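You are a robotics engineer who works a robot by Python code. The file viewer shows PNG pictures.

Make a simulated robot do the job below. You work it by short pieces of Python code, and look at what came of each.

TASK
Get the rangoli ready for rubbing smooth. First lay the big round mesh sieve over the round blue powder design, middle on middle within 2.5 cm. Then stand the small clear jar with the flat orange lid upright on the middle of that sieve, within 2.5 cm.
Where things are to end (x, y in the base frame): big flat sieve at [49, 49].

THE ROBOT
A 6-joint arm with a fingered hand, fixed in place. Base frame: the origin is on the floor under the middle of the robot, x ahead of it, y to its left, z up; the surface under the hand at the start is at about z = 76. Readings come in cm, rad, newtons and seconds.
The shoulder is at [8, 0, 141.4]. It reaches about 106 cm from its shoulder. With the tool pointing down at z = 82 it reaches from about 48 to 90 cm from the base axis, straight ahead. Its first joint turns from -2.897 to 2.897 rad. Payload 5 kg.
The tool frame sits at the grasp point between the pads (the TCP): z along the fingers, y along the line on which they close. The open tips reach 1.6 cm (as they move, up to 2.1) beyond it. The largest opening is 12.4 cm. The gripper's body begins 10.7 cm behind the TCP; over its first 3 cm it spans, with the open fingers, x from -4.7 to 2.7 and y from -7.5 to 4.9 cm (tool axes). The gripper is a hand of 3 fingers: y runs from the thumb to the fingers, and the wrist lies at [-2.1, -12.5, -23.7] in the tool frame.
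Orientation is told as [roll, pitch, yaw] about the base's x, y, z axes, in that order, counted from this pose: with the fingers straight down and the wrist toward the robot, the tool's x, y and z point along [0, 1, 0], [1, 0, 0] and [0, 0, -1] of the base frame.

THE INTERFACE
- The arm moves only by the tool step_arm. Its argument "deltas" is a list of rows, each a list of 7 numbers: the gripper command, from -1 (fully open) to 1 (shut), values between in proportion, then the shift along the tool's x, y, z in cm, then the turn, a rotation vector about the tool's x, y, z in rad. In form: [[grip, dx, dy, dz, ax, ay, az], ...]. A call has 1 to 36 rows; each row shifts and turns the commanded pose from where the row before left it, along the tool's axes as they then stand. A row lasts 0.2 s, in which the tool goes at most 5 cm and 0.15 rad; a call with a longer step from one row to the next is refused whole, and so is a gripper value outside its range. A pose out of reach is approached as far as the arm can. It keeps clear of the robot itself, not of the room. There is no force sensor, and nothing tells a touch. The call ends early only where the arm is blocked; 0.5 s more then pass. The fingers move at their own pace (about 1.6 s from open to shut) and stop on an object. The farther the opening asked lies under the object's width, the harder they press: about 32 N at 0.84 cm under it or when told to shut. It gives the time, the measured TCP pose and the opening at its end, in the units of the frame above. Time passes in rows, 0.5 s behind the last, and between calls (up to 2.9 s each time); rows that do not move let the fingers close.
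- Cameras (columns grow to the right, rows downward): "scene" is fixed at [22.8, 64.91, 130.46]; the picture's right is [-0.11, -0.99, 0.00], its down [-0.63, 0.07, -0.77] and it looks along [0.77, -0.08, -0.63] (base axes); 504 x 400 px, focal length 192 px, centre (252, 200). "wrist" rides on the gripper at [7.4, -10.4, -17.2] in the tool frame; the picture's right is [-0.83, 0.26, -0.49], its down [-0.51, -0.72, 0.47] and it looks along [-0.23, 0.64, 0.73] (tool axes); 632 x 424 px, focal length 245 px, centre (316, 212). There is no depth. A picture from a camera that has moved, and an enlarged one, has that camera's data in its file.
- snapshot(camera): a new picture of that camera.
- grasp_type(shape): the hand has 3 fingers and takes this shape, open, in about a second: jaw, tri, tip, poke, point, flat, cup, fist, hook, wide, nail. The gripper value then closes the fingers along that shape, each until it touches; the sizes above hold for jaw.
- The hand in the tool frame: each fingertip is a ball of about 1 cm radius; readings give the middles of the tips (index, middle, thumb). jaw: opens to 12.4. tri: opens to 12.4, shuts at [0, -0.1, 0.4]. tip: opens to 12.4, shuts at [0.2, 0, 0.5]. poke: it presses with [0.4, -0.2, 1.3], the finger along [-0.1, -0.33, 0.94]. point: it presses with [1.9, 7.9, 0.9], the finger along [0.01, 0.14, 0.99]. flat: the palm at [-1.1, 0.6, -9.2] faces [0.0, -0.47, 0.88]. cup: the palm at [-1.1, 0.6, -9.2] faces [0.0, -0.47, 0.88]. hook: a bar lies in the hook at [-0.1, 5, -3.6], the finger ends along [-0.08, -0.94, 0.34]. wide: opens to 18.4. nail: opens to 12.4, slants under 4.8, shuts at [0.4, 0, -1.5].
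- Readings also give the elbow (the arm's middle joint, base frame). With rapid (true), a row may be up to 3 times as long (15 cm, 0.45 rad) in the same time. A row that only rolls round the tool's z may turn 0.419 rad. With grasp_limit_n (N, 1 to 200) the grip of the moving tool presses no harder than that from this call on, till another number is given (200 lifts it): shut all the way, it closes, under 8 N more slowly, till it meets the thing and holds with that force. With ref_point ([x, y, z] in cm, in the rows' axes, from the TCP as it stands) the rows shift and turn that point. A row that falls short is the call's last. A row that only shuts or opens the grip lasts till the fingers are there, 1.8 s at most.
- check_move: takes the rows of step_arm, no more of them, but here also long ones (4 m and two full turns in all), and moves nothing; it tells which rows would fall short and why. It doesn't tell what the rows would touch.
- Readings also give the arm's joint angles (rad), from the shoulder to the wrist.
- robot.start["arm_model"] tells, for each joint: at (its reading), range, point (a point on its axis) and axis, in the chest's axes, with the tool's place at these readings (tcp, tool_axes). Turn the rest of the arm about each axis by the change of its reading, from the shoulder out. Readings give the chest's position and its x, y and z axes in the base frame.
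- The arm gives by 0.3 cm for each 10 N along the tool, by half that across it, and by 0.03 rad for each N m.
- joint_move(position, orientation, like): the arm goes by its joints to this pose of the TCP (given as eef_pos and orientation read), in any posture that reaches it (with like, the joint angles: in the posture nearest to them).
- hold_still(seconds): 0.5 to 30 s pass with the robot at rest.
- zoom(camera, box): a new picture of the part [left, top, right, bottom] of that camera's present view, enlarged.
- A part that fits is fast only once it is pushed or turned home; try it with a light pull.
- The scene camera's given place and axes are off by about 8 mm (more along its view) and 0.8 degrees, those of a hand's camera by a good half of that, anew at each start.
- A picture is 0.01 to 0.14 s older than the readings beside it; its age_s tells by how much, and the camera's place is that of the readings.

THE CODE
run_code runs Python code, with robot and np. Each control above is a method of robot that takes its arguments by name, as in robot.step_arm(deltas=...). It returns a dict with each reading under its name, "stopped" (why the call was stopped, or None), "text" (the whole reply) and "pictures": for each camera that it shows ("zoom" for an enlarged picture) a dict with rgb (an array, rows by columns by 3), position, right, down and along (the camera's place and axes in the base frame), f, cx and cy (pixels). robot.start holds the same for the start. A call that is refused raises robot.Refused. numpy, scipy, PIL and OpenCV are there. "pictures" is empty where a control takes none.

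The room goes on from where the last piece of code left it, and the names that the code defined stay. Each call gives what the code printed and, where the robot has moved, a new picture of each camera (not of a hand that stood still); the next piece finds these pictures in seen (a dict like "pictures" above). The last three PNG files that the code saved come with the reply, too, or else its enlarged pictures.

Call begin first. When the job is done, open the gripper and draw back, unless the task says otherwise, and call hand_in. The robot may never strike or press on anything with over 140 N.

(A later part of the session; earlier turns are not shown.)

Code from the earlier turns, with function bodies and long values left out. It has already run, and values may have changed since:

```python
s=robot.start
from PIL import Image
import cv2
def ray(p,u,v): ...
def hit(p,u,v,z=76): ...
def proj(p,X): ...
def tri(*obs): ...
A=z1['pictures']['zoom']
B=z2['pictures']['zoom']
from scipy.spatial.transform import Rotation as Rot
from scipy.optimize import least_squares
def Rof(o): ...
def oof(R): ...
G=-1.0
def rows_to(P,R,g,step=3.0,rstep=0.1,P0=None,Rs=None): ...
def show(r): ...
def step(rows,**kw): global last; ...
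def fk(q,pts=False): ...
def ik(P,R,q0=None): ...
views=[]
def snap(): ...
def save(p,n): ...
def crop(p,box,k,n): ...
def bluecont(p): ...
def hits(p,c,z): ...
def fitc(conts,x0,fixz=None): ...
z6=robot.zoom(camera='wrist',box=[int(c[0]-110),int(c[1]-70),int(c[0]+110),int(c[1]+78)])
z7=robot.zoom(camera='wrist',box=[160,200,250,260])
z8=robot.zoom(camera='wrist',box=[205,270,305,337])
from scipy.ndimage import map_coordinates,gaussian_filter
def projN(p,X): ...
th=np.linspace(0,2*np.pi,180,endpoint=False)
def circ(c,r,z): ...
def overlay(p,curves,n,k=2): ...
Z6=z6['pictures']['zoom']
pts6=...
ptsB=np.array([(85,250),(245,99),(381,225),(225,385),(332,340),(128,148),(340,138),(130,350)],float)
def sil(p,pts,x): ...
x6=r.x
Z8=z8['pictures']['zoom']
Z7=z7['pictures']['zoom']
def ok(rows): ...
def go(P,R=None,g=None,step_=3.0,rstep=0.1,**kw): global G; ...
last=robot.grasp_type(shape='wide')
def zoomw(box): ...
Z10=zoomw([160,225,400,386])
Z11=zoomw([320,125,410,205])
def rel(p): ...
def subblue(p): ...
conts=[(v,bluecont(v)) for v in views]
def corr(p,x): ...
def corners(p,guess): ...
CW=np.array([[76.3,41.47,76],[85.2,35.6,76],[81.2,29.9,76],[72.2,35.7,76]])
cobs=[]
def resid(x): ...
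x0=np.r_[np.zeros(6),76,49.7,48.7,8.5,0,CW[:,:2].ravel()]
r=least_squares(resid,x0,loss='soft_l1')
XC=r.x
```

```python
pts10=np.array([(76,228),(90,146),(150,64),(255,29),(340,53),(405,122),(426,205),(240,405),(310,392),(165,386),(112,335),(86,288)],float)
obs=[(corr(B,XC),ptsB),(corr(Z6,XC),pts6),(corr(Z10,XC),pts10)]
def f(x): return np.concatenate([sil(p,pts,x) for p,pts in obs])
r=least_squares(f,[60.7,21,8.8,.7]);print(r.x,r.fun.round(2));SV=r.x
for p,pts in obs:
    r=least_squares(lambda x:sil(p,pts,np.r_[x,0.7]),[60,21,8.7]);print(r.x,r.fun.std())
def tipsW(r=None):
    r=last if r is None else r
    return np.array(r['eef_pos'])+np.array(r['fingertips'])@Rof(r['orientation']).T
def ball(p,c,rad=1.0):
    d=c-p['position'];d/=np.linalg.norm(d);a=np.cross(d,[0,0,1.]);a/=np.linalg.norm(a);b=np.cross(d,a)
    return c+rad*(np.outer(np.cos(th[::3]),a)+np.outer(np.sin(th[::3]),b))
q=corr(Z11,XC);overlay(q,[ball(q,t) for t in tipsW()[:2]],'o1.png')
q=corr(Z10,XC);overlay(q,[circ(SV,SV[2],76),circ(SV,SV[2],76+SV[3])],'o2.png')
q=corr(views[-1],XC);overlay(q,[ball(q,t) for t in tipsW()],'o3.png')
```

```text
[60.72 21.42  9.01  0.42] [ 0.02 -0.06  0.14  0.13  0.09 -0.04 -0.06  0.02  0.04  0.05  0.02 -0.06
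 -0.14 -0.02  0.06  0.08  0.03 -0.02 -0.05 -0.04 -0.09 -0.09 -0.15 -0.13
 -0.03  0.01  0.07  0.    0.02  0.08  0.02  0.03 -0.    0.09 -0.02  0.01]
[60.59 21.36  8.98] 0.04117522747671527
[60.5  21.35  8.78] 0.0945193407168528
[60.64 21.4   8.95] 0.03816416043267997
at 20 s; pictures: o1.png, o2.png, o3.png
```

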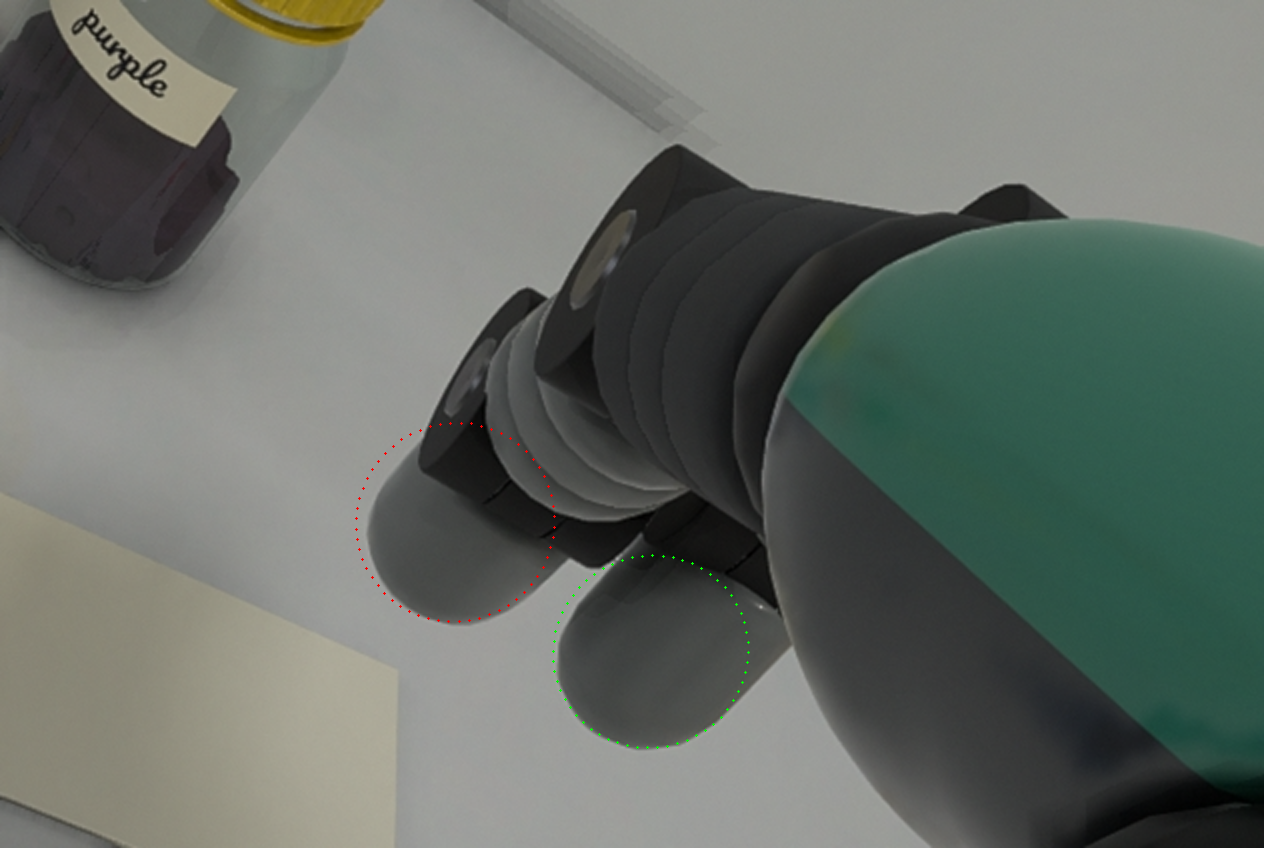

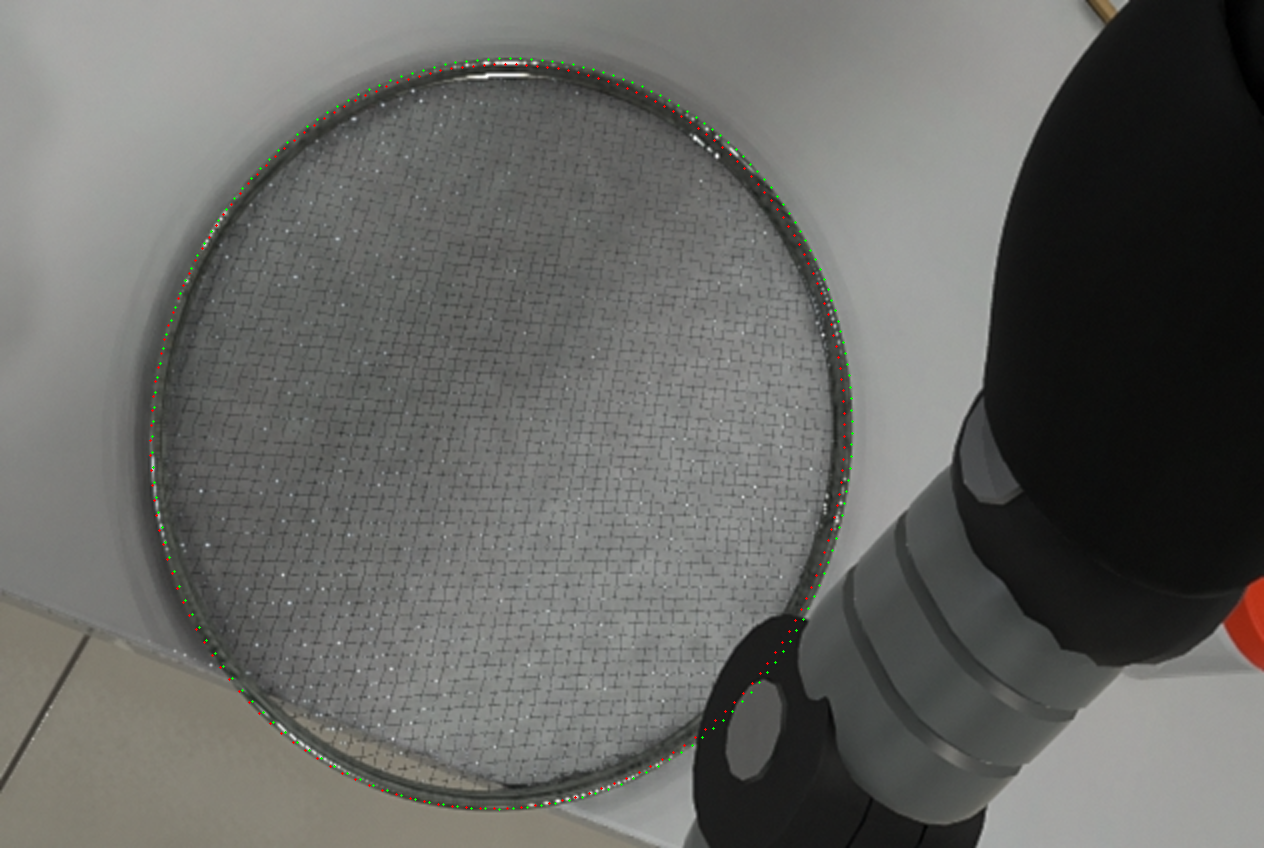

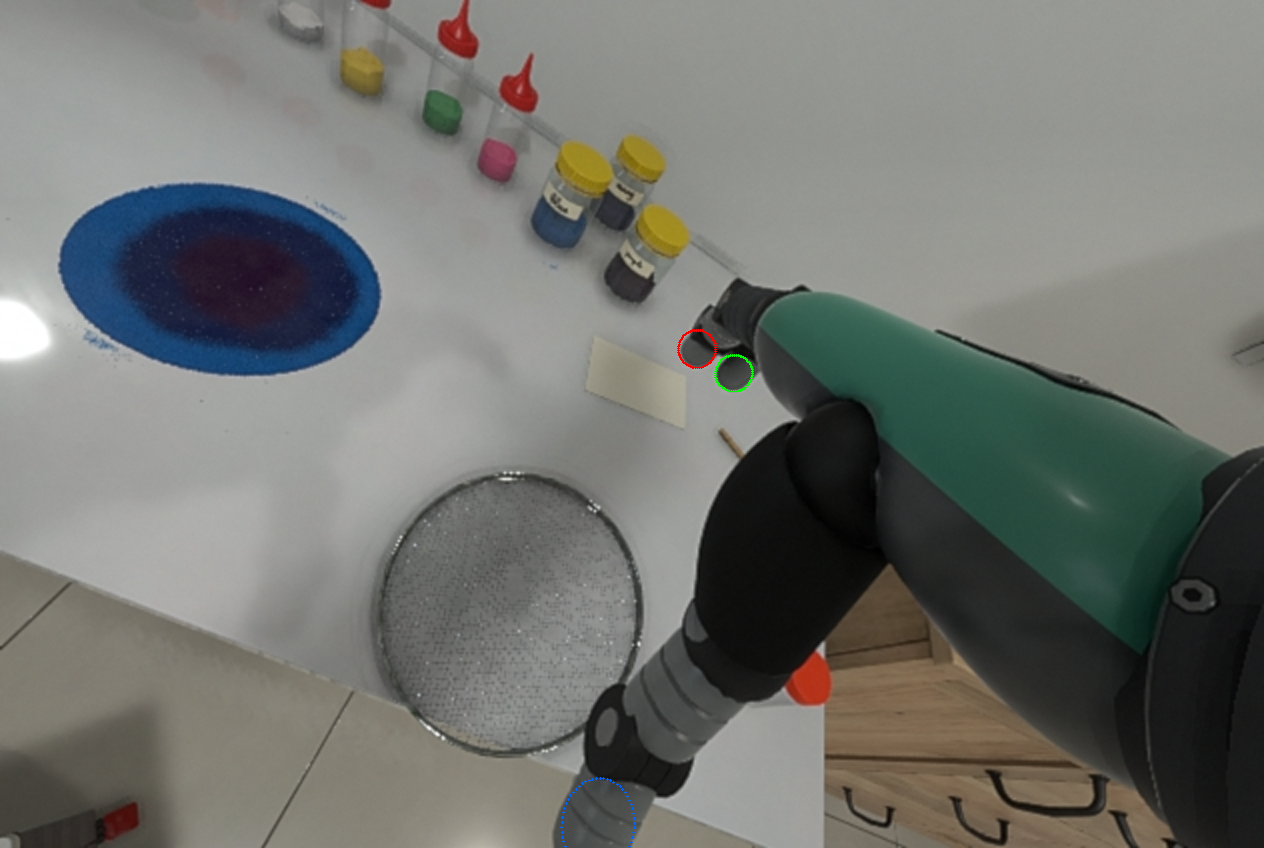

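```python
Rg=Rof([0,0,0.78]);SC=np.array([60.62,21.39])
Pg=np.r_[SC,75.2]+0.17*Rg[:,0]
go(Pg+[0,0,6],Rg,step_=2.0)
go(Pg+[0,0,1.8],Rg,step_=1.0)
p=snap();T=tipsW();print(T,np.linalg.norm(T[:,:2]-SC,axis=1))
q=corr(p,XC);overlay(q,[circ(SC,8.95,76.6)]+[ball(q,t) for t in T],'o1.png')
zs=robot.zoom(camera='scene',box=[325,200,415,290])
```

```text
t 21.5 pos [60.59, 21.49, 81.18] ori [0.0, -0.004, 0.778] w 18.38 stop None q [-0.243, 0.138, 0.0, 1.651, 0.332, -1.23, -0.557] tips [[0.95, 10.09, -1.93], [-1.62, 10.21, -1.86], [-0.01, -10.21, -2.03]]
t 22.9 pos [60.26, 21.46, 77.04] ori [0.0, -0.004, 0.778] w 18.38 stop None q [-0.244, 0.127, 0.0, 1.55, 0.346, -1.122, -0.595] tips [[0.95, 10.09, -1.93], [-1.62, 10.21, -1.86], [-0.01, -10.21, -2.03]]
[[66.77 29.21 79.01]
 [68.66 27.47 78.94]
 [52.99 14.28 79.03]] [ 9.95 10.08 10.43]
at 23 s; pictures: scene, wrist, o1.png
```

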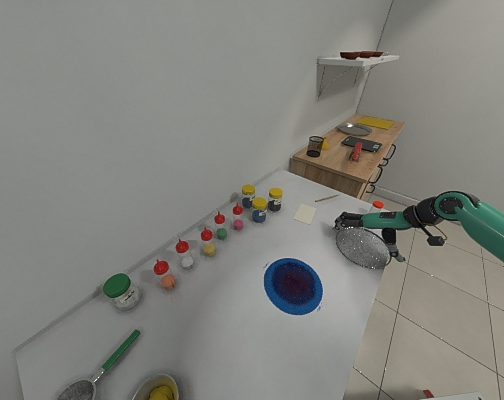

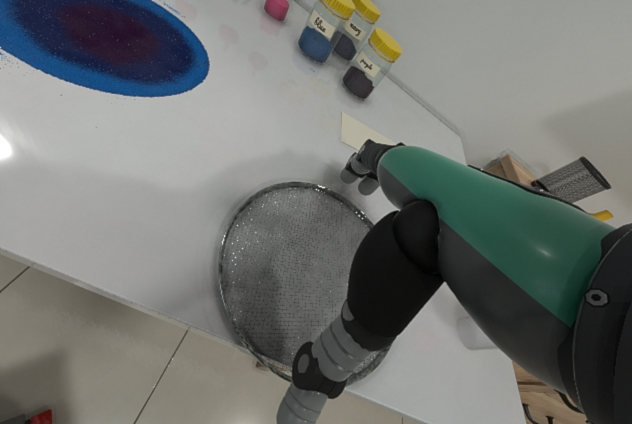

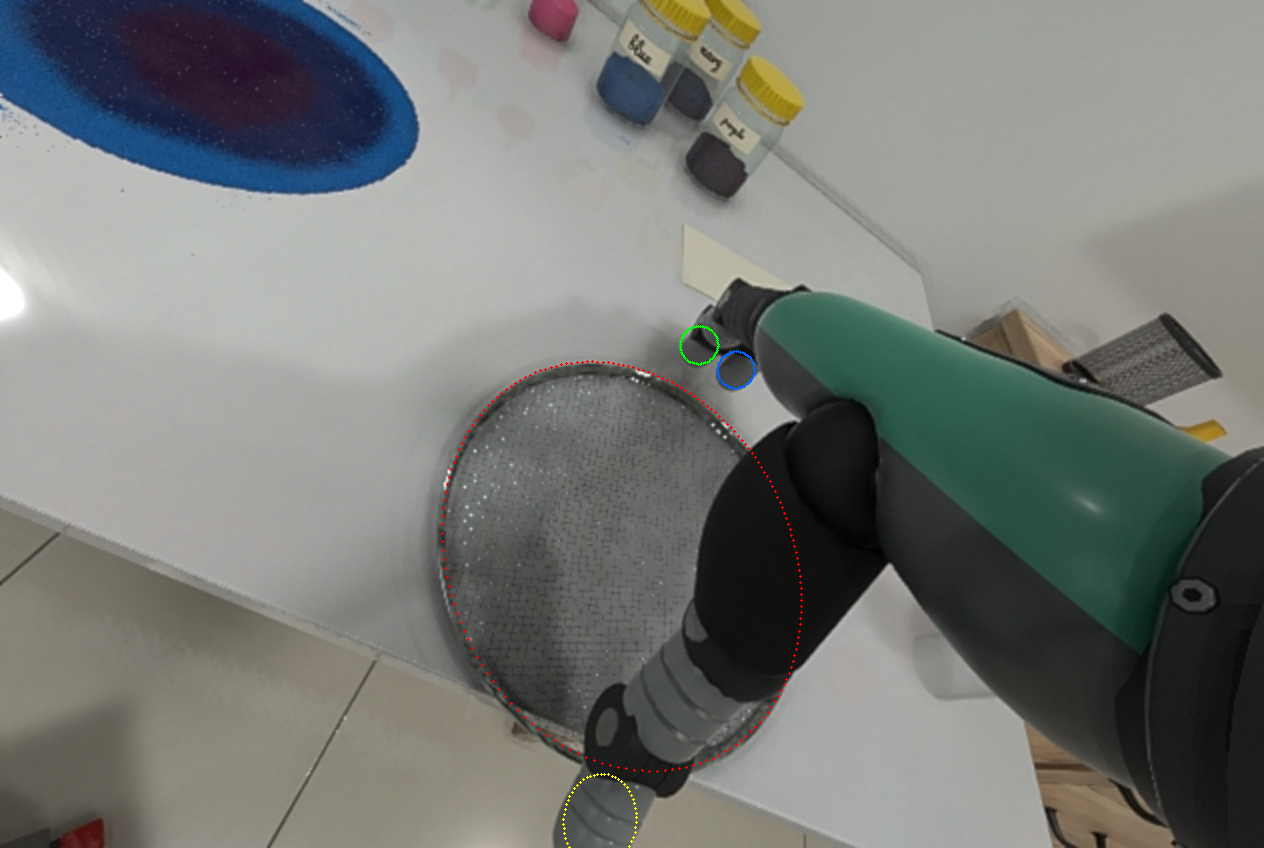

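```python
Z12=zoomw([170,150,440,400])
Z13=zoomw([300,140,420,230])
Ms=[rel(v) for v in views];camT=np.mean([m[0] for m in Ms],0);camR=Rot.from_matrix([m[1] for m in Ms]).mean().as_matrix()
def pose_from_cam(p):
    R=np.c_[p['right'],p['down'],p['along']]@camR.T
    return p['position']-R@camT,R
for v in views[-3:]: print(pose_from_cam(v)[0],v['P'],np.round(oof(pose_from_cam(v)[1]),4).tolist())
q=corr(Z12,XC);overlay(q,[circ(SC,8.95,76.6),circ(SC,8.95,76)],'o1.png')
q=corr(Z13,XC);Pc,Rc=pose_from_cam(Z13);T=Pc+np.array(last['fingertips'])@Rc.T
print(T,np.linalg.norm(T[:,:2]-SC,axis=1))
overlay(q,[circ(SC,8.95,76.6)]+[ball(q,t) for t in T[:2]],'o2.png')
```

```text
[54.95 12.05 86.19] [54.88 12.07 86.13] [0.0042, -0.5397, 0.4878]
[60.69 21.04 91.88] [60.78 20.99 91.81] [0.0018, 0.0013, 0.7792]
[60.13 21.41 76.93] [60.26 21.46 77.04] [-0.0031, -0.002, 0.7791]
[[66.64 29.18 78.87]
 [68.53 27.43 78.81]
 [52.87 14.23 78.94]] [ 9.84  9.95 10.55]
at 23 s; pictures: o1.png, o2.png
```

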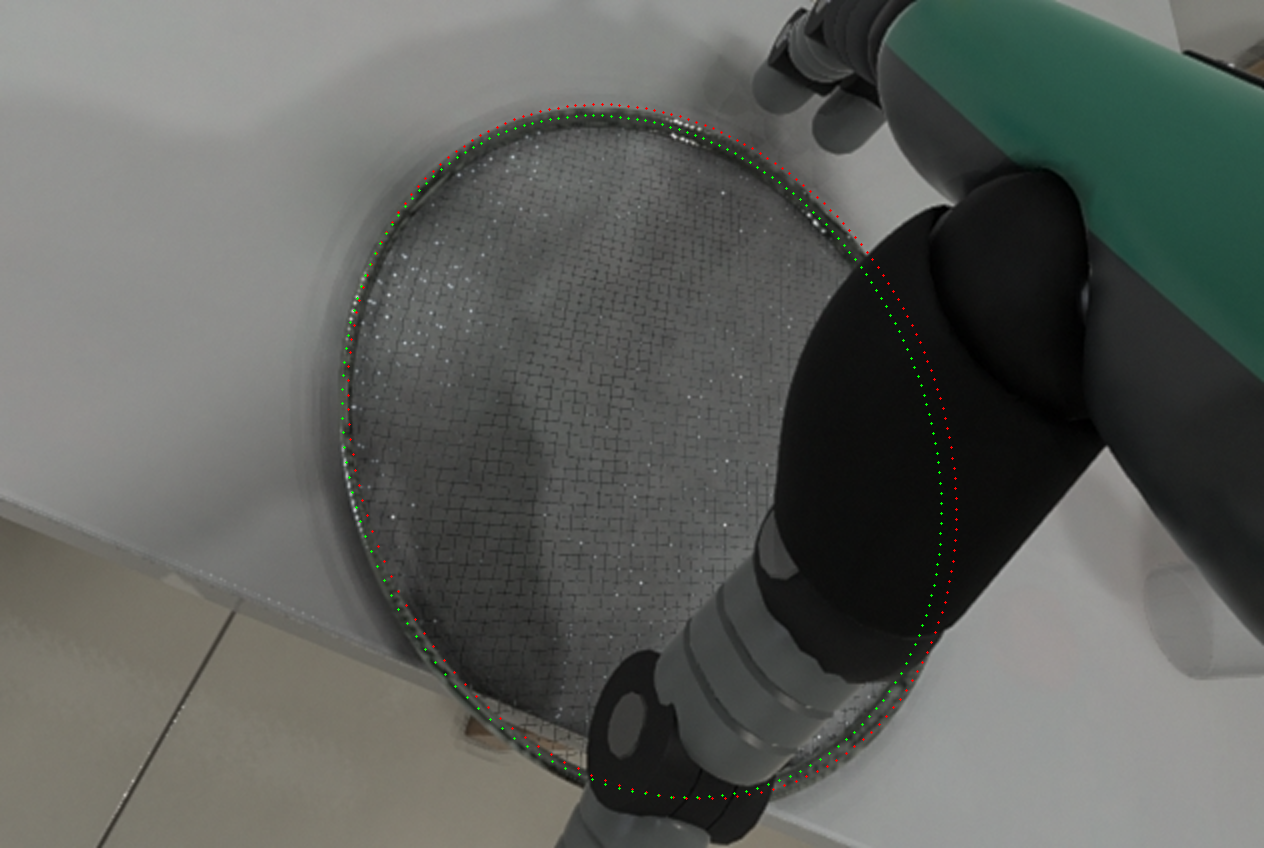

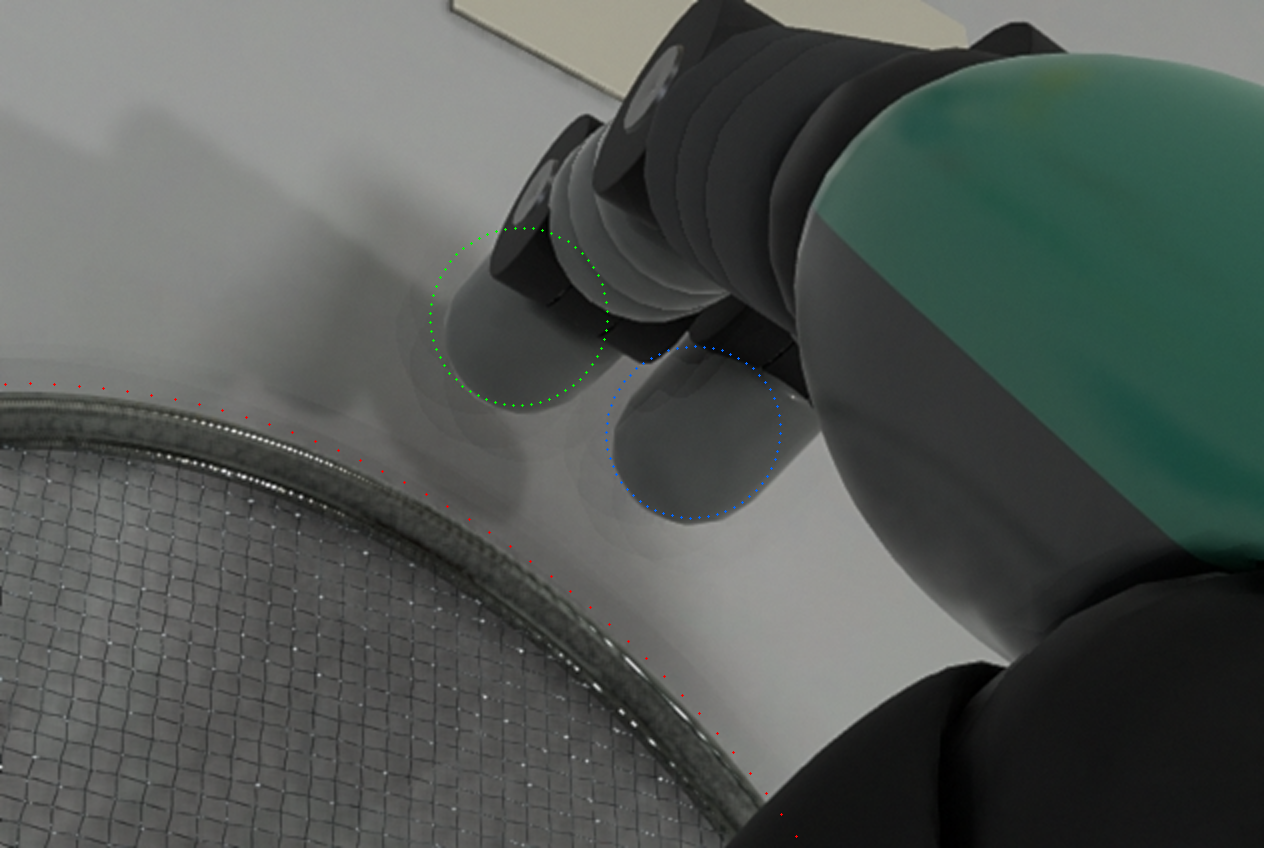

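```python
step([[-1,0,0.15,0,-0.025,0,0],[-1,0,0,0.5,0,0,0],[-1,0,0,0.5,0,0,0],[-1,0,0,0.4,0,0,0]]);print(tipsW())
for i in range(3):
    step([[-1,0,0.005,0.2,0,0,0]]);print(tipsW()[:,2])
p=snap()
Z13=zoomw([300,140,420,230])
Z14=zoomw([230,330,370,424])
zs=robot.zoom(camera='scene',box=[325,200,415,290])
```

```text
t 24.0 pos [60.45, 21.72, 75.55] ori [0.004, -0.02, 0.779] w 18.38 stop None q [-0.243, 0.124, 0.0, 1.511, 0.37, -1.072, -0.618] tips [[0.95, 10.09, -1.93], [-1.62, 10.21, -1.86], [-0.01, -10.21, -2.03]]
[[66.94 29.45 77.69]
 [68.83 27.71 77.61]
 [53.17 14.51 77.38]]
t 24.5 pos [60.45, 21.77, 75.46] ori [0.004, -0.02, 0.779] w 18.38 stop None q [-0.243, 0.124, 0.0, 1.506, 0.37, -1.065, -0.621] tips [[0.95, 10.09, -1.93], [-1.62, 10.21, -1.86], [-0.01, -10.21, -2.03]]
[77.6  77.52 77.29]
t 25.0 pos [60.43, 21.75, 75.37] ori [0.004, -0.02, 0.779] w 18.38 stop None q [-0.243, 0.124, 0.0, 1.503, 0.372, -1.063, -0.623] tips [[0.95, 10.09, -1.93], [-1.62, 10.21, -1.86], [-0.01, -10.21, -2.03]]
[77.51 77.43 77.2 ]
t 25.6 pos [60.31, 21.81, 75.05] ori [0.004, -0.018, 0.779] w 18.38 stop None q [-0.244, 0.126, 0.0, 1.496, 0.37, -1.059, -0.621] tips [[0.95, 10.09, -1.93], [-1.62, 10.21, -1.86], [-0.01, -10.21, -2.03]]
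[77.17 77.09 76.9 ]
at 26 s; pictures: scene, wrist, 056_zoom.png, 057_zoom.png, 058_zoom.png
```

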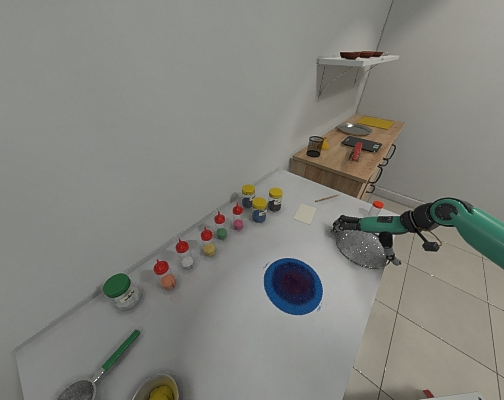

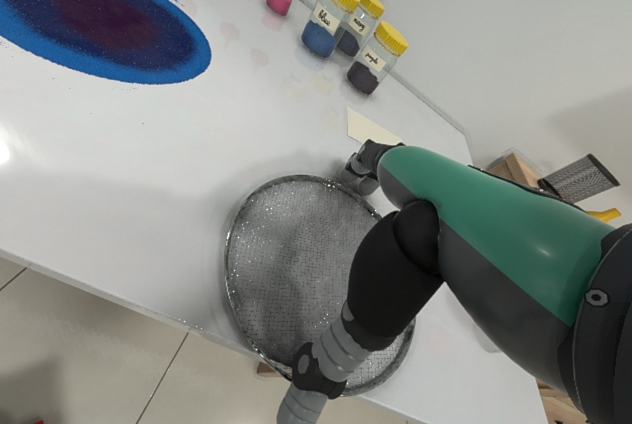

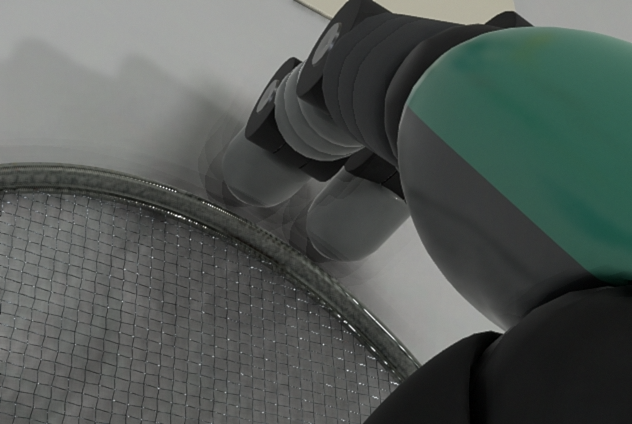

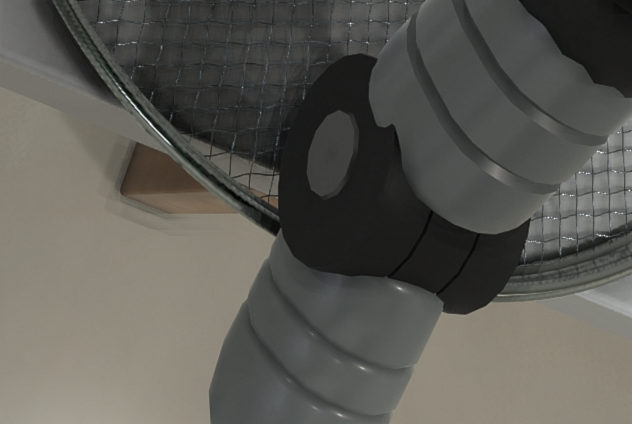

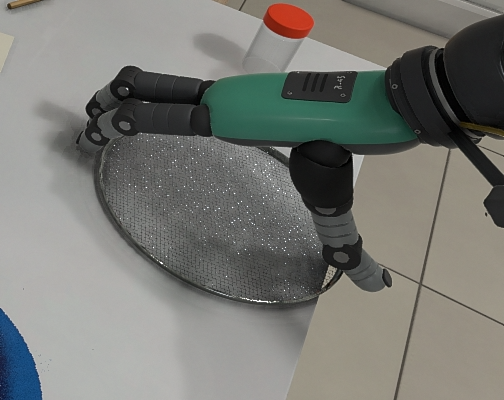

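```python
ZS=zs['pictures']['zoom']
S0=s['pictures']['scene']
cA=corners(A,[(152,67),(198,82),(183,126),(133,111)]);print(cA)
W=np.c_[XC[11:19].reshape(4,2),np.full(4,76.03)]
cb=bluecont(A)[::6]
ptsA=np.array([(250,172),(300,132),(415,217),(370,253),(290,229),(370,157)],float)
def rs(x):
    q=corr(A,x)
    return np.concatenate([(projN(q,W)-cA).ravel()/1.5,(np.linalg.norm(hits(q,cb,76)[:,:2]-XC[7:9],axis=1)-XC[9])/0.15/np.sqrt(len(cb)/8),sil(q,ptsA,[60.6,21.4,8.95,.6])/0.15,x[:3]/0.8,x[3:]/0.014])
r=least_squares(rs,np.zeros(6));XS=r.x;print(XS.round(4).tolist(),r.fun.std())
zt=robot.zoom(camera='scene',box=[365,225,425,280])['pictures']['zoom']
q=corr(zt,XS);T=tipsW();overlay(q,[circ(SC,8.95,76.6)]+[ball(q,t) for t in T],'o1.png')
q=corr(ZS,XS);overlay(q,[circ(SC,8.95,76.6)]+[ball(q,t) for t in T],'o2.png')
```

```text
[[154.43  66.8 ]
 [199.56  80.73]
 [181.05 127.43]
 [132.43 110.4 ]]
[0.3552, 1.4877, -1.2426, 0.0183, -0.0081, -0.0337] 6.643540393107602
at 26 s; pictures: o1.png, o2.png
```

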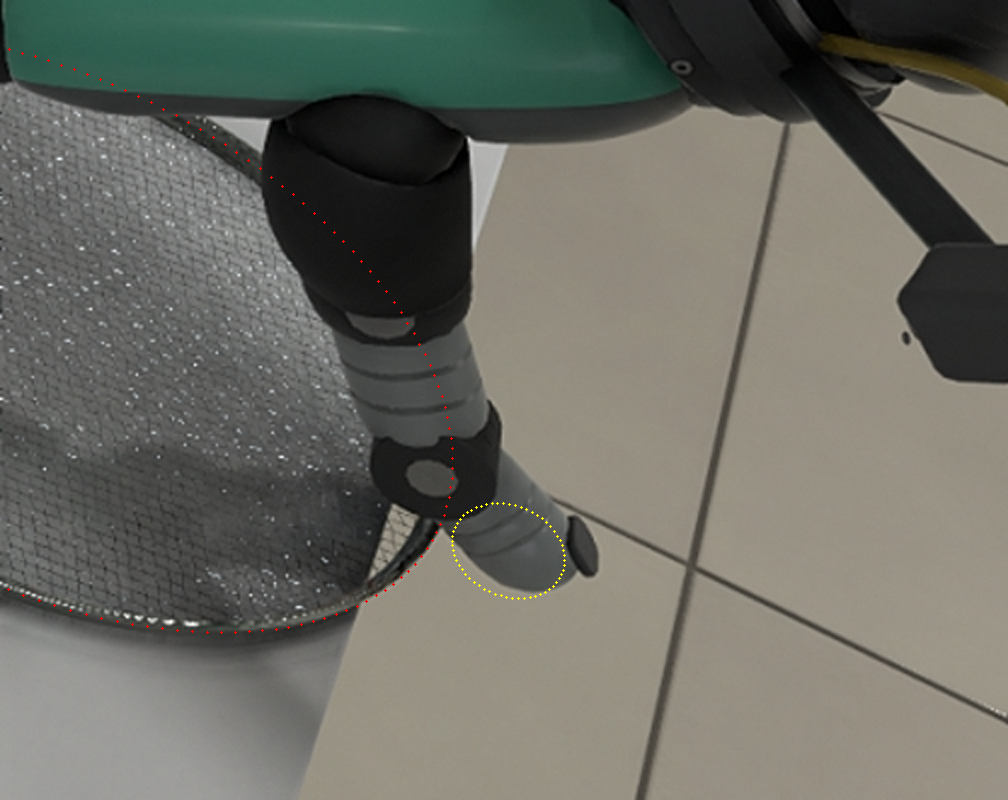

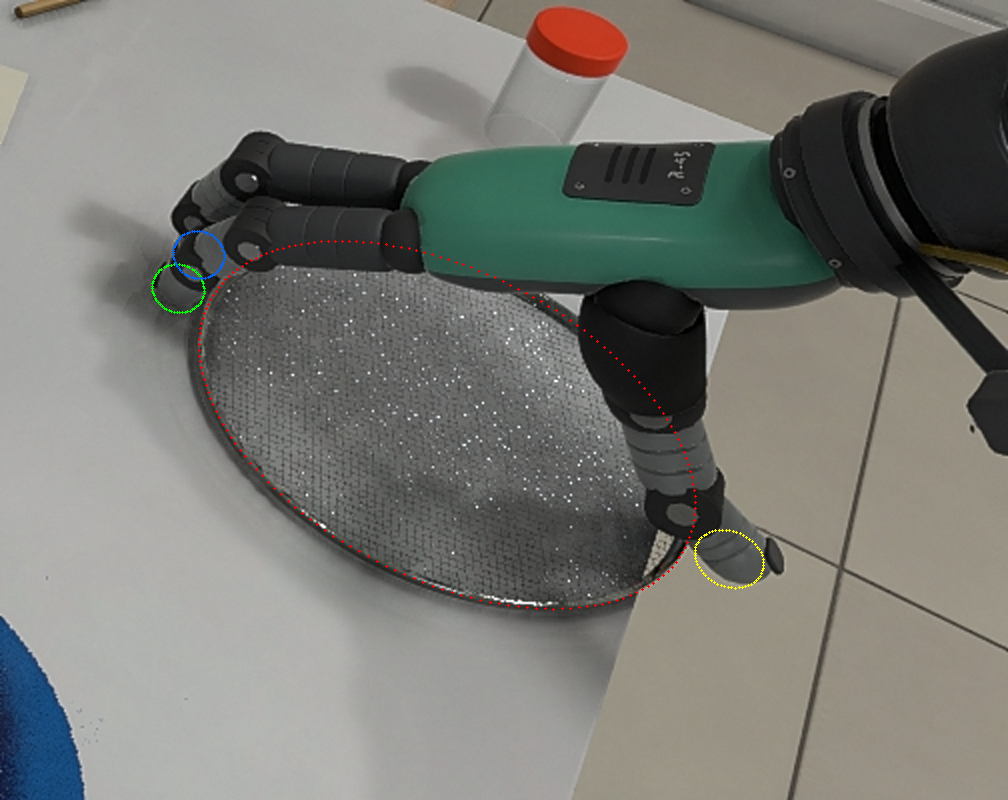

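```python
r_=rs(XS);print(r_.round(1))
cb2=bluecont(A);print(cb2.min(0),cb2.max(0))
def rs(x):
    q=corr(A,x)
    return np.concatenate([(projN(q,W)-np.array([(152,67),(199,81),(183,126),(133,111)])).ravel()/1.5,(np.linalg.norm(hits(q,cb,76)[:,:2]-XC[7:9],axis=1)-XC[9])/0.15/np.sqrt(len(cb)/8),sil(q,ptsA,[60.6,21.4,8.95,.6])/0.15,x[:3]/0.8,x[3:]/0.014])
print(projN(A,W))
```

```text
[-14.6  28.8 -29.6  -8.7  12.7 -30.1  32.5  11.6  -0.7  -0.7  -0.9  -1.
  -0.9  -0.8  -0.8  -0.7  -0.7  -0.7  -0.5  -0.6  -0.5  -0.3  -0.4  -0.3
  -0.2  -0.2  -0.3  -0.1  -0.   -0.    0.3   0.1   0.4   0.5   0.6   0.6
   0.8   0.8   0.9   1.    0.9   0.9   1.    1.    1.    1.1   1.    1.
   1.    1.1   1.    1.    1.    1.    0.9   0.8   0.8   0.7   0.7   0.7
   0.6   0.6   0.5   0.5   0.3   0.3   0.2   0.4   0.2   0.2   0.   -0.
  -0.1  -0.2  -0.4  -0.3  -0.4  -0.6  -0.6  -0.5  -0.6  -0.8  -0.6  -0.9
  -0.7  -0.8   2.1   3.3   1.3  -2.2   0.2   1.1   0.4   1.9  -1.6   1.3
  -0.6  -2.4]
[ 48.5 223.5] [216.5 386.5]
[[133.63 107.15]
 [154.87  62.52]
 [200.67  76.01]
 [183.49 123.69]]
at 26 s; pictures: none, as the robot has not moved
```

```python
cA2=np.roll(cA,1,axis=0)
def rs(x):
    q=corr(A,x)
    return np.concatenate([(projN(q,W)-cA2).ravel()/1.5,(np.linalg.norm(hits(q,cb,76)[:,:2]-XC[7:9],axis=1)-XC[9])/0.15/np.sqrt(len(cb)/8),sil(q,ptsA,[60.6,21.4,8.95,.6])/0.15,x[:3]/0.8,x[3:]/0.014])
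r=least_squares(rs,np.zeros(6));XS=r.x;print(XS.round(4).tolist(),r.fun.std())
J,e=tri((corr(zt,XS),216,239),(corr(Z14,XC),332,153));print(J,e)
Rn=Rof(last['orientation']);print('joint in tool',Rn.T@(J-last['eef_pos']))
q=corr(zt,XS);T=tipsW();overlay(q,[circ(SC,8.95,76.6)]+[ball(q,t) for t in T],'o1.png')
q=corr(ZS,XS);overlay(q,[circ(SC,8.95,76.6)]+[ball(q,t) for t in T],'o2.png')
```

```text
[0.1186, 0.0095, -0.7566, 0.0028, -0.0009, -0.0182] 0.3938249880820093
[53.68 16.8  78.63] [0.04, 0.04]
joint in tool [ 1.11 -8.17 -3.72]
at 26 s; pictures: o1.png, o2.png
```

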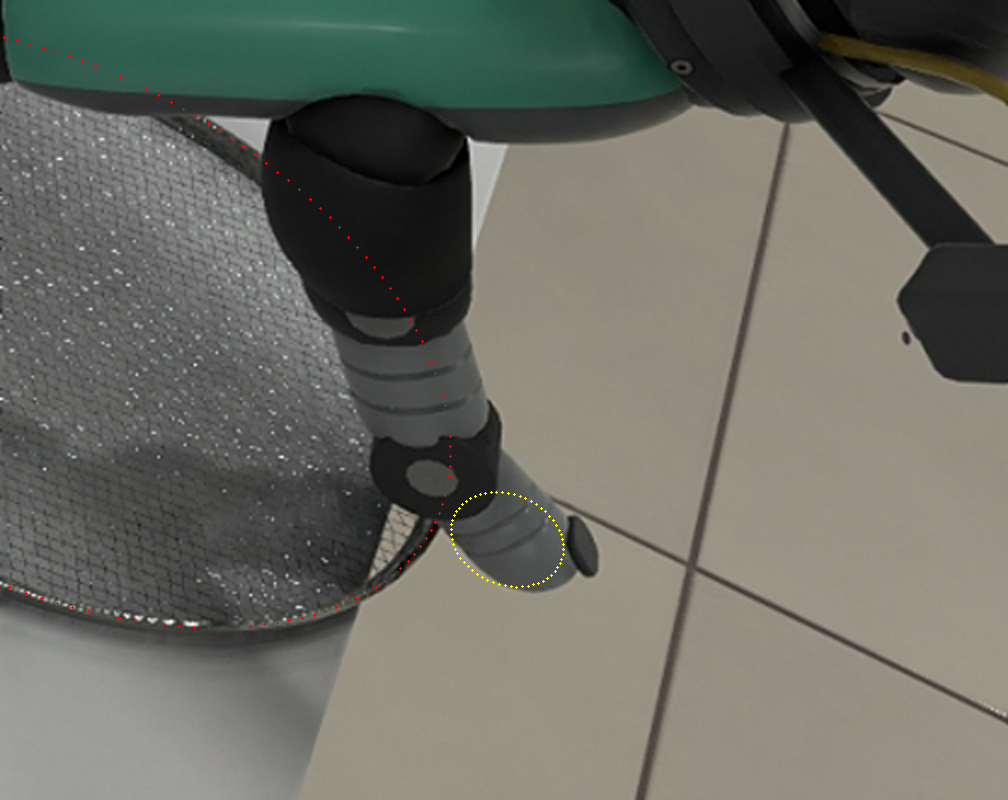

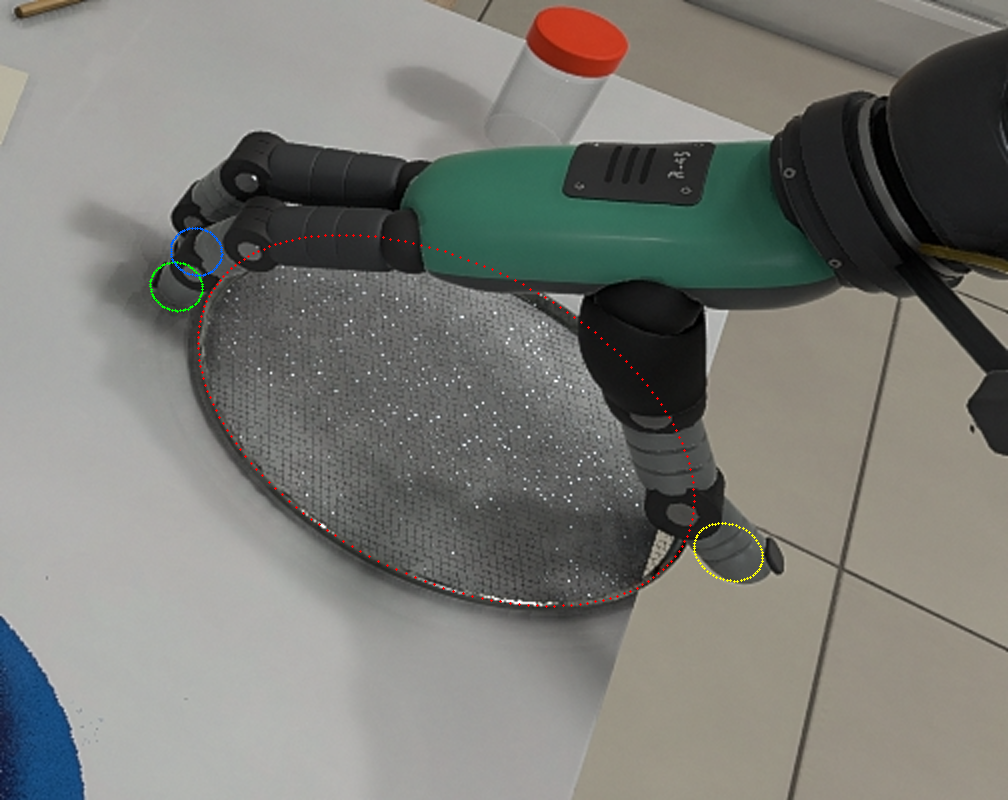

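```python
go(np.array(last['eef_pos'])+[0,0,3],step_=1.0)
go((58,19,86),Rof([0,0,0.78]))
last=robot.grasp_type(shape='jaw');show(last)
# table edge
E=[]
for p_,uv in [(B,(140,423)),(B,(510,247)),(Z10,(0,298)),(Z10,(330,423)),(views[1],(0,299)),(views[1],(200,291))]:
    E.append(hit(corr(p_,XC),*uv,76)[:2])
E=np.array(E);m=E.mean(0);u=np.linalg.svd(E-m)[2][0];n=np.array([-u[1],u[0]]);n*=np.sign(n[0])
print(E,(E-m)@n,'normal',n,np.arctan2(n[1],n[0]),'centre from edge',(SC-m)@n)
EM,EN=m,n
for psi in [0.5,0.65,0.8,0.95,1.1]:
  for phi in [0.45,0.55,0.65,0.75]:
    P=np.r_[SC-8.8*np.array([np.cos(psi),np.sin(psi)]),76.5];R=Rof([0,-phi,psi])
    t=robot.check_move(deltas=rows_to(P,R,-1))['text'].split('\n')[0]
    q,e=ik(P,R);print(psi,phi,q,e,fk(q,True)[2][3],t[:110])
```

```text
t 26.7 pos [60.37, 21.8, 78.21] ori [0.004, -0.02, 0.779] w 18.38 stop None q [-0.244, 0.124, 0.0, 1.581, 0.356, -1.134, -0.59] tips [[0.95, 10.09, -1.93], [-1.62, 10.21, -1.86], [-0.01, -10.21, -2.03]]
t 27.9 pos [58.02, 18.97, 86.08] ori [-0.007, -0.006, 0.779] w 18.38 stop None q [-0.202, 0.086, 0.0, 1.847, 0.339, -1.374, -0.55] tips [[0.95, 10.09, -1.93], [-1.62, 10.21, -1.86], [-0.01, -10.21, -2.03]]
t 28.8 pos [57.93, 18.92, 85.96] ori [-0.006, -0.004, 0.779] w 11.72 stop None q [-0.202, 0.086, 0.0, 1.845, 0.339, -1.374, -0.55] tips [[0.89, 7.09, 0.51], [-1.59, 7.62, 0.35], [0.11, -7.36, 0.17]]
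[[49.11 21.41]
 [67.94  2.6 ]
 [48.76 21.72]
 [59.68 10.91]
 [38.28 31.66]
 [49.12 20.75]] [ 0.19 -0.08  0.16  0.08 -0.07 -0.28] normal [0.7  0.71] 0.7956921404328943 centre from edge 8.22519898283228
0.5 0.45 [-0.18 -0.31  0.    1.76  0.66 -0.47 -0.76] 0.0 [ -0.53  -1.52 100.63] every row is in reach
0.5 0.55 [-0.16 -0.32  0.    1.71  0.99 -0.38 -1.09] 0.0 [ -1.32  -1.49 100.8 ] would fall short: row 7 (row 7: the arm would meet the robot's body; short by 0.4 cm and 0.017 rad; no clear p
0.5 0.65 [-0.15 -0.33  0.    1.65  1.46 -0.34 -1.55] 0.0 [ -1.7   -1.39 100.88] would fall short: row 8 (row 8: the arm would meet the robot's body; short by 0.9 cm and 0.052 rad; no clear p
0.5 0.75 [-0.13 -0.33  0.    1.58  1.92 -0.39 -2.01] 0.0 [ -1.63  -1.23 100.86] would fall short: row 8 (row 8: the arm would meet the robot's body; short by 1.3 cm and 0.105 rad; no clear p
0.65 0.45 [-0.04 -0.25  0.    1.72  0.93 -0.69 -1.11] 0.0 [  1.57  -0.24 100.21] every row is in reach
0.65 0.55 [-0.01 -0.27  0.    1.67  1.17 -0.65 -1.35] 0.0 [  0.94  -0.05 100.32] every row is in reach
0.65 0.65 [ 0.01 -0.27  0.    1.61  1.43 -0.64 -1.6 ] 0.0 [  0.71   0.14 100.36] every row is in reach
0.65 0.75 [ 0.04 -0.27  0.    1.53  1.68 -0.68 -1.85] 0.0 [  0.91   0.31 100.32] every row is in reach
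0.8 0.45 [ 0.06 -0.17  0.    1.65  1.03 -0.9  -1.29] 0.0 [ 4.78  0.23 99.84] every row is in reach
0.8 0.55 [ 0.09 -0.18  0.    1.6   1.21 -0.89 -1.46] 0.0 [ 4.37  0.38 99.87] every row is in reach
0.8 0.65 [ 0.12 -0.18  0.    1.53  1.4  -0.9  -1.64] 0.0 [ 4.34  0.5  99.87] every row is in reach
0.8 0.75 [ 0.15 -0.18  0.    1.45  1.57 -0.93 -1.81] 0.0 [ 4.69  0.55 99.84] every row is in reach
0.95 0.45 [ 0.12 -0.08  0.    1.56  1.08 -1.09 -1.42] 0.0 [ 8.67 -0.04 99.71] every row is in reach
0.95 0.55 [ 0.16 -0.08  0.    1.5   1.23 -1.09 -1.55] 0.0 [ 8.5  -0.04 99.71] every row is in reach
0.95 0.65 [ 0.19 -0.08  0.    1.43  1.37 -1.1  -1.68] 0.0 [ 8.67 -0.09 99.71] every row is in reach
0.95 0.75 [ 0.22 -0.07  0.    1.35  1.51 -1.14 -1.81] 0.0 [ 9.19 -0.22 99.73] every row is in reach
1.1 0.45 [ 0.16  0.03  0.    1.45  1.1  -1.25 -1.52] 0.0 [ 12.98  -0.77 100.01] every row is in reach
1.1 0.55 [ 0.2   0.03  0.    1.38  1.23 -1.26 -1.62] 0.0 [ 13.07  -0.97 100.03] every row is in reach
1.1 0.65 [ 0.23  0.04  0.    1.3   1.35 -1.28 -1.73] 0.0 [ 13.46  -1.22 100.08] every row is in reach
1.1 0.75 [ 0.25  0.06  0.    1.21  1.47 -1.31 -1.84] 0.0 [ 14.19  -1.54 100.2 ] every row is in reach
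at 30 s; pictures: scene, wrist
```

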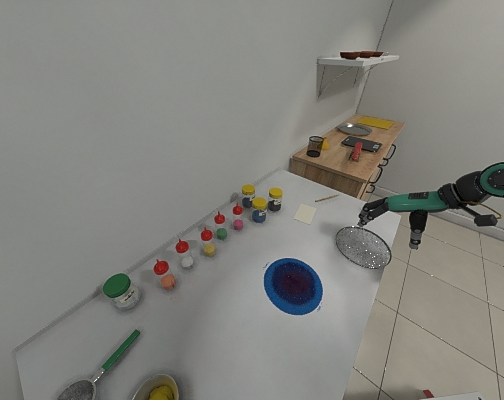

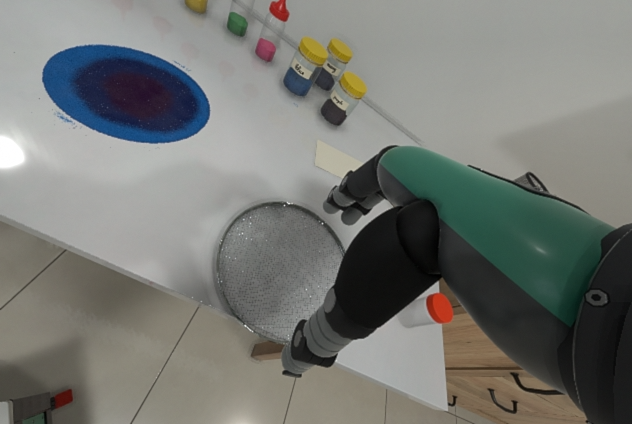

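```python
DC=np.array([49.3,49.2])
for psi in [0.2,0.5,0.8,1.1]:
  for phi in [0.6,0.7]:
    P=np.r_[DC-8.8*np.array([np.cos(psi),np.sin(psi)]),77.8];R=Rof([0,-phi,psi])
    t=robot.check_move(deltas=rows_to(P,R,-1))['text'].split('\n')[0]
    q,e=ik(P,R);print(psi,phi,q,e,fk(q,True)[2][3],t[:110])
psi=0.8;phi=0.7;Rp=Rof([0,-phi,psi]);U=np.array([np.cos(psi),np.sin(psi),0]);V=np.array([-np.sin(psi),np.cos(psi),0])
go((56,17,86),Rof([0,-0.2,psi]),g=0.0)
go((56,17,84),Rp)
for g in [0.4,0.6,0.7,0.8,0.9,1.0]:
    step([[g,0,0,0,0,0,0]]*2)
G=1.0
zs=robot.zoom(camera='scene',box=[370,180,480,270])
zz=zoomw([230,190,420,330])
```

```text
0.2 0.6 [-1.33  0.05  0.    1.36 -1.29 -1.11  1.59] 0.0 [  9.46   5.96 100.16] every row is in reach
0.2 0.7 [-1.36  0.06  0.    1.28 -1.43 -1.12  1.72] 0.0 [  9.38   6.29 100.2 ] every row is in reach
0.5 0.6 [-1.16 -0.13  0.    1.55 -1.23 -0.66  1.39] 0.0 [ 7.53 -1.11 99.73] every row is in reach
0.5 0.7 [-1.18 -0.13  0.    1.48  1.66  0.66 -1.5 ] 0.0 [ 7.49 -1.27 99.73] every row is in reach
0.8 0.6 [-0.88 -0.2   0.    1.61 -0.42 -0.19  0.43] 0.0 [ 5.38 -3.16 99.92] every row is in reach
0.8 0.7 [-0.88 -0.2   0.    1.55  1.59  0.08 -1.58] 0.0 [ 5.15 -3.46 99.96] would fall short: row 10 (row 10: the arm can't take that pose from this posture; short by 1.5 cm and 0.035 ra
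1.1 0.6 [-0.59 -0.13  0.    1.55  1.17 -0.52 -1.29] 0.0 [ 6.79 -0.8  99.74] every row is in reach
1.1 0.7 [-0.58 -0.14  0.    1.49  1.5  -0.51 -1.62] 0.0 [ 6.56 -0.92 99.75] every row is in reach
t 33.0 pos [56.06, 17.06, 85.91] ori [0.003, -0.198, 0.802] w 7.16 stop None q [-0.087, -0.056, 0.0, 1.925, 0.55, -1.222, -0.73] tips [[0.92, 4.47, 0.45], [-1.61, 4.58, 0.49], [0.05, -4.46, 0.37]]
t 34.6 pos [56.08, 16.83, 83.95] ori [-0.007, -0.703, 0.809] w 6.11 stop None q [0.079, -0.195, 0.0, 1.712, 1.328, -0.887, -1.463] tips [[0.77, 4.08, 0.43], [-1.51, 4.0, 0.44], [-0.03, -4.16, 0.38]]
t 36.0 pos [56.09, 16.84, 83.95] ori [-0.006, -0.699, 0.809] w 3.55 stop None q [0.077, -0.195, 0.0, 1.714, 1.321, -0.887, -1.457] tips [[0.79, 2.8, 0.48], [-1.51, 2.84, 0.52], [-0.07, -3.0, 0.38]]
t 37.0 pos [56.09, 16.84, 83.95] ori [-0.006, -0.699, 0.809] w 2.59 stop None q [0.077, -0.195, 0.0, 1.714, 1.321, -0.887, -1.457] tips [[0.88, 2.22, 0.44], [-1.54, 2.22, 0.45], [0.0, -2.38, 0.32]]
t 38.1 pos [56.09, 16.84, 83.94] ori [-0.006, -0.699, 0.809] w 1.75 stop None q [0.077, -0.195, 0.0, 1.714, 1.321, -0.887, -1.457] tips [[0.78, 1.9, 0.51], [-1.53, 1.96, 0.55], [0.01, -2.02, 0.41]]
t 39.2 pos [56.09, 16.84, 83.95] ori [-0.006, -0.699, 0.809] w 1.17 stop None q [0.077, -0.195, 0.0, 1.714, 1.321, -0.887, -1.457] tips [[0.8, 1.52, 0.48], [-1.5, 1.63, 0.54], [-0.04, -1.66, 0.37]]
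t 40.5 pos [56.09, 16.84, 83.95] ori [-0.006, -0.699, 0.809] w 0.72 stop None q [0.077, -0.195, 0.0, 1.714, 1.321, -0.887, -1.457] tips [[0.9, 1.19, 0.56], [-1.49, 1.31, 0.37], [-0.03, -1.43, 0.28]]
t 41.6 pos [56.09, 16.84, 83.94] ori [-0.005, -0.698, 0.807] w 0.02 stop None q [0.077, -0.195, 0.0, 1.714, 1.321, -0.887, -1.457] tips [[0.71, 0.7, 0.35], [-1.5, 0.35, 0.32], [-0.12, -0.4, 0.2]]
at 42 s; pictures: scene, wrist, 105_zoom.png, 106_zoom.png
```

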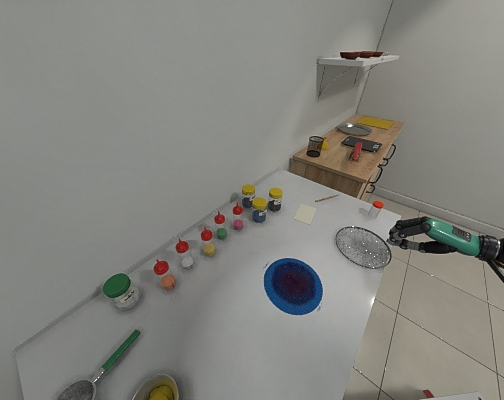

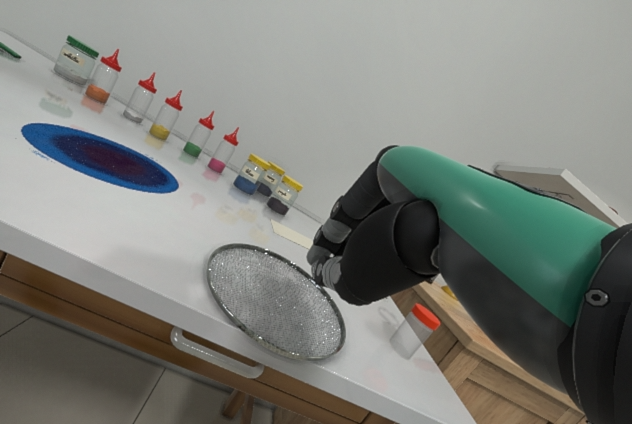

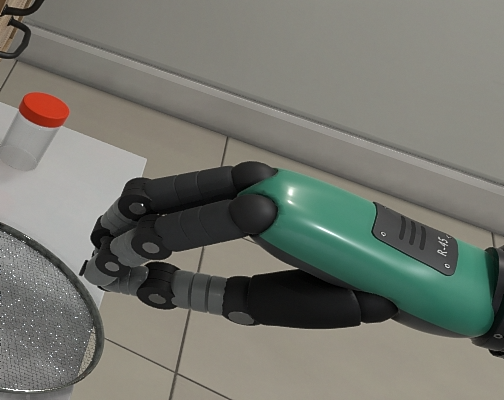

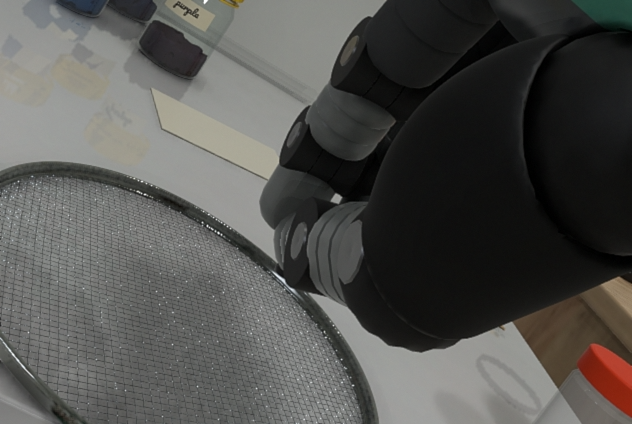

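```python
Zs=corr(zs['pictures']['zoom'],XS);Zw=corr(zz,XC);Rn=Rof(last['orientation']);Pn=np.array(last['eef_pos'])
for nm,a,b in [('th IP',(157,297),(299,240)),('th MCP',(238,316),(348,255)),('f DIP',(112,268),(295,137)),('f PIP',(149,245),(351,50))]:
    J,e=tri((Zs,*a),(Zw,*b));print(nm,'world-TCP u,v,w',np.array([(J-Pn)@U,(J-Pn)@V,(J-Pn)[2]]),'tool',Rn.T@(J-Pn),e)
for t in tipsW(): print(np.array([(t-Pn)@U,(t-Pn)@V,(t-Pn)[2]]))
G=0.6;step([[0.6,0,0,0,0,0,0]]*2)
zs=robot.zoom(camera='scene',box=[375,205,445,265])
zz=zoomw([270,200,380,310])
```

```text
th IP world-TCP u,v,w [-2.8   1.11  0.52] tool [ 1.12 -1.81 -2.2 ] [0.05, 0.05]
th MCP world-TCP u,v,w [-6.58  1.57  2.14] tool [ 1.59 -3.66 -5.87] [0.09, 0.09]
f DIP world-TCP u,v,w [0.32 1.81 1.91] tool [ 1.8   1.48 -1.26] [0.04, 0.04]
f PIP world-TCP u,v,w [-0.5   2.06  4.99] tool [ 2.04  2.84 -4.14] [0.04, 0.04]
[0.76 0.71 0.18]
[ 0.48 -1.5  -0.01]
[-0.18 -0.12 -0.41]
t 42.7 pos [56.09, 16.84, 83.95] ori [-0.008, -0.7, 0.808] w 2.47 stop None q [0.077, -0.195, 0.0, 1.714, 1.321, -0.887, -1.457] tips [[0.9, 2.19, 0.53], [-1.48, 2.14, 0.46], [0.03, -2.32, 0.37]]
at 43 s; pictures: scene, wrist, 109_zoom.png, 110_zoom.png
```

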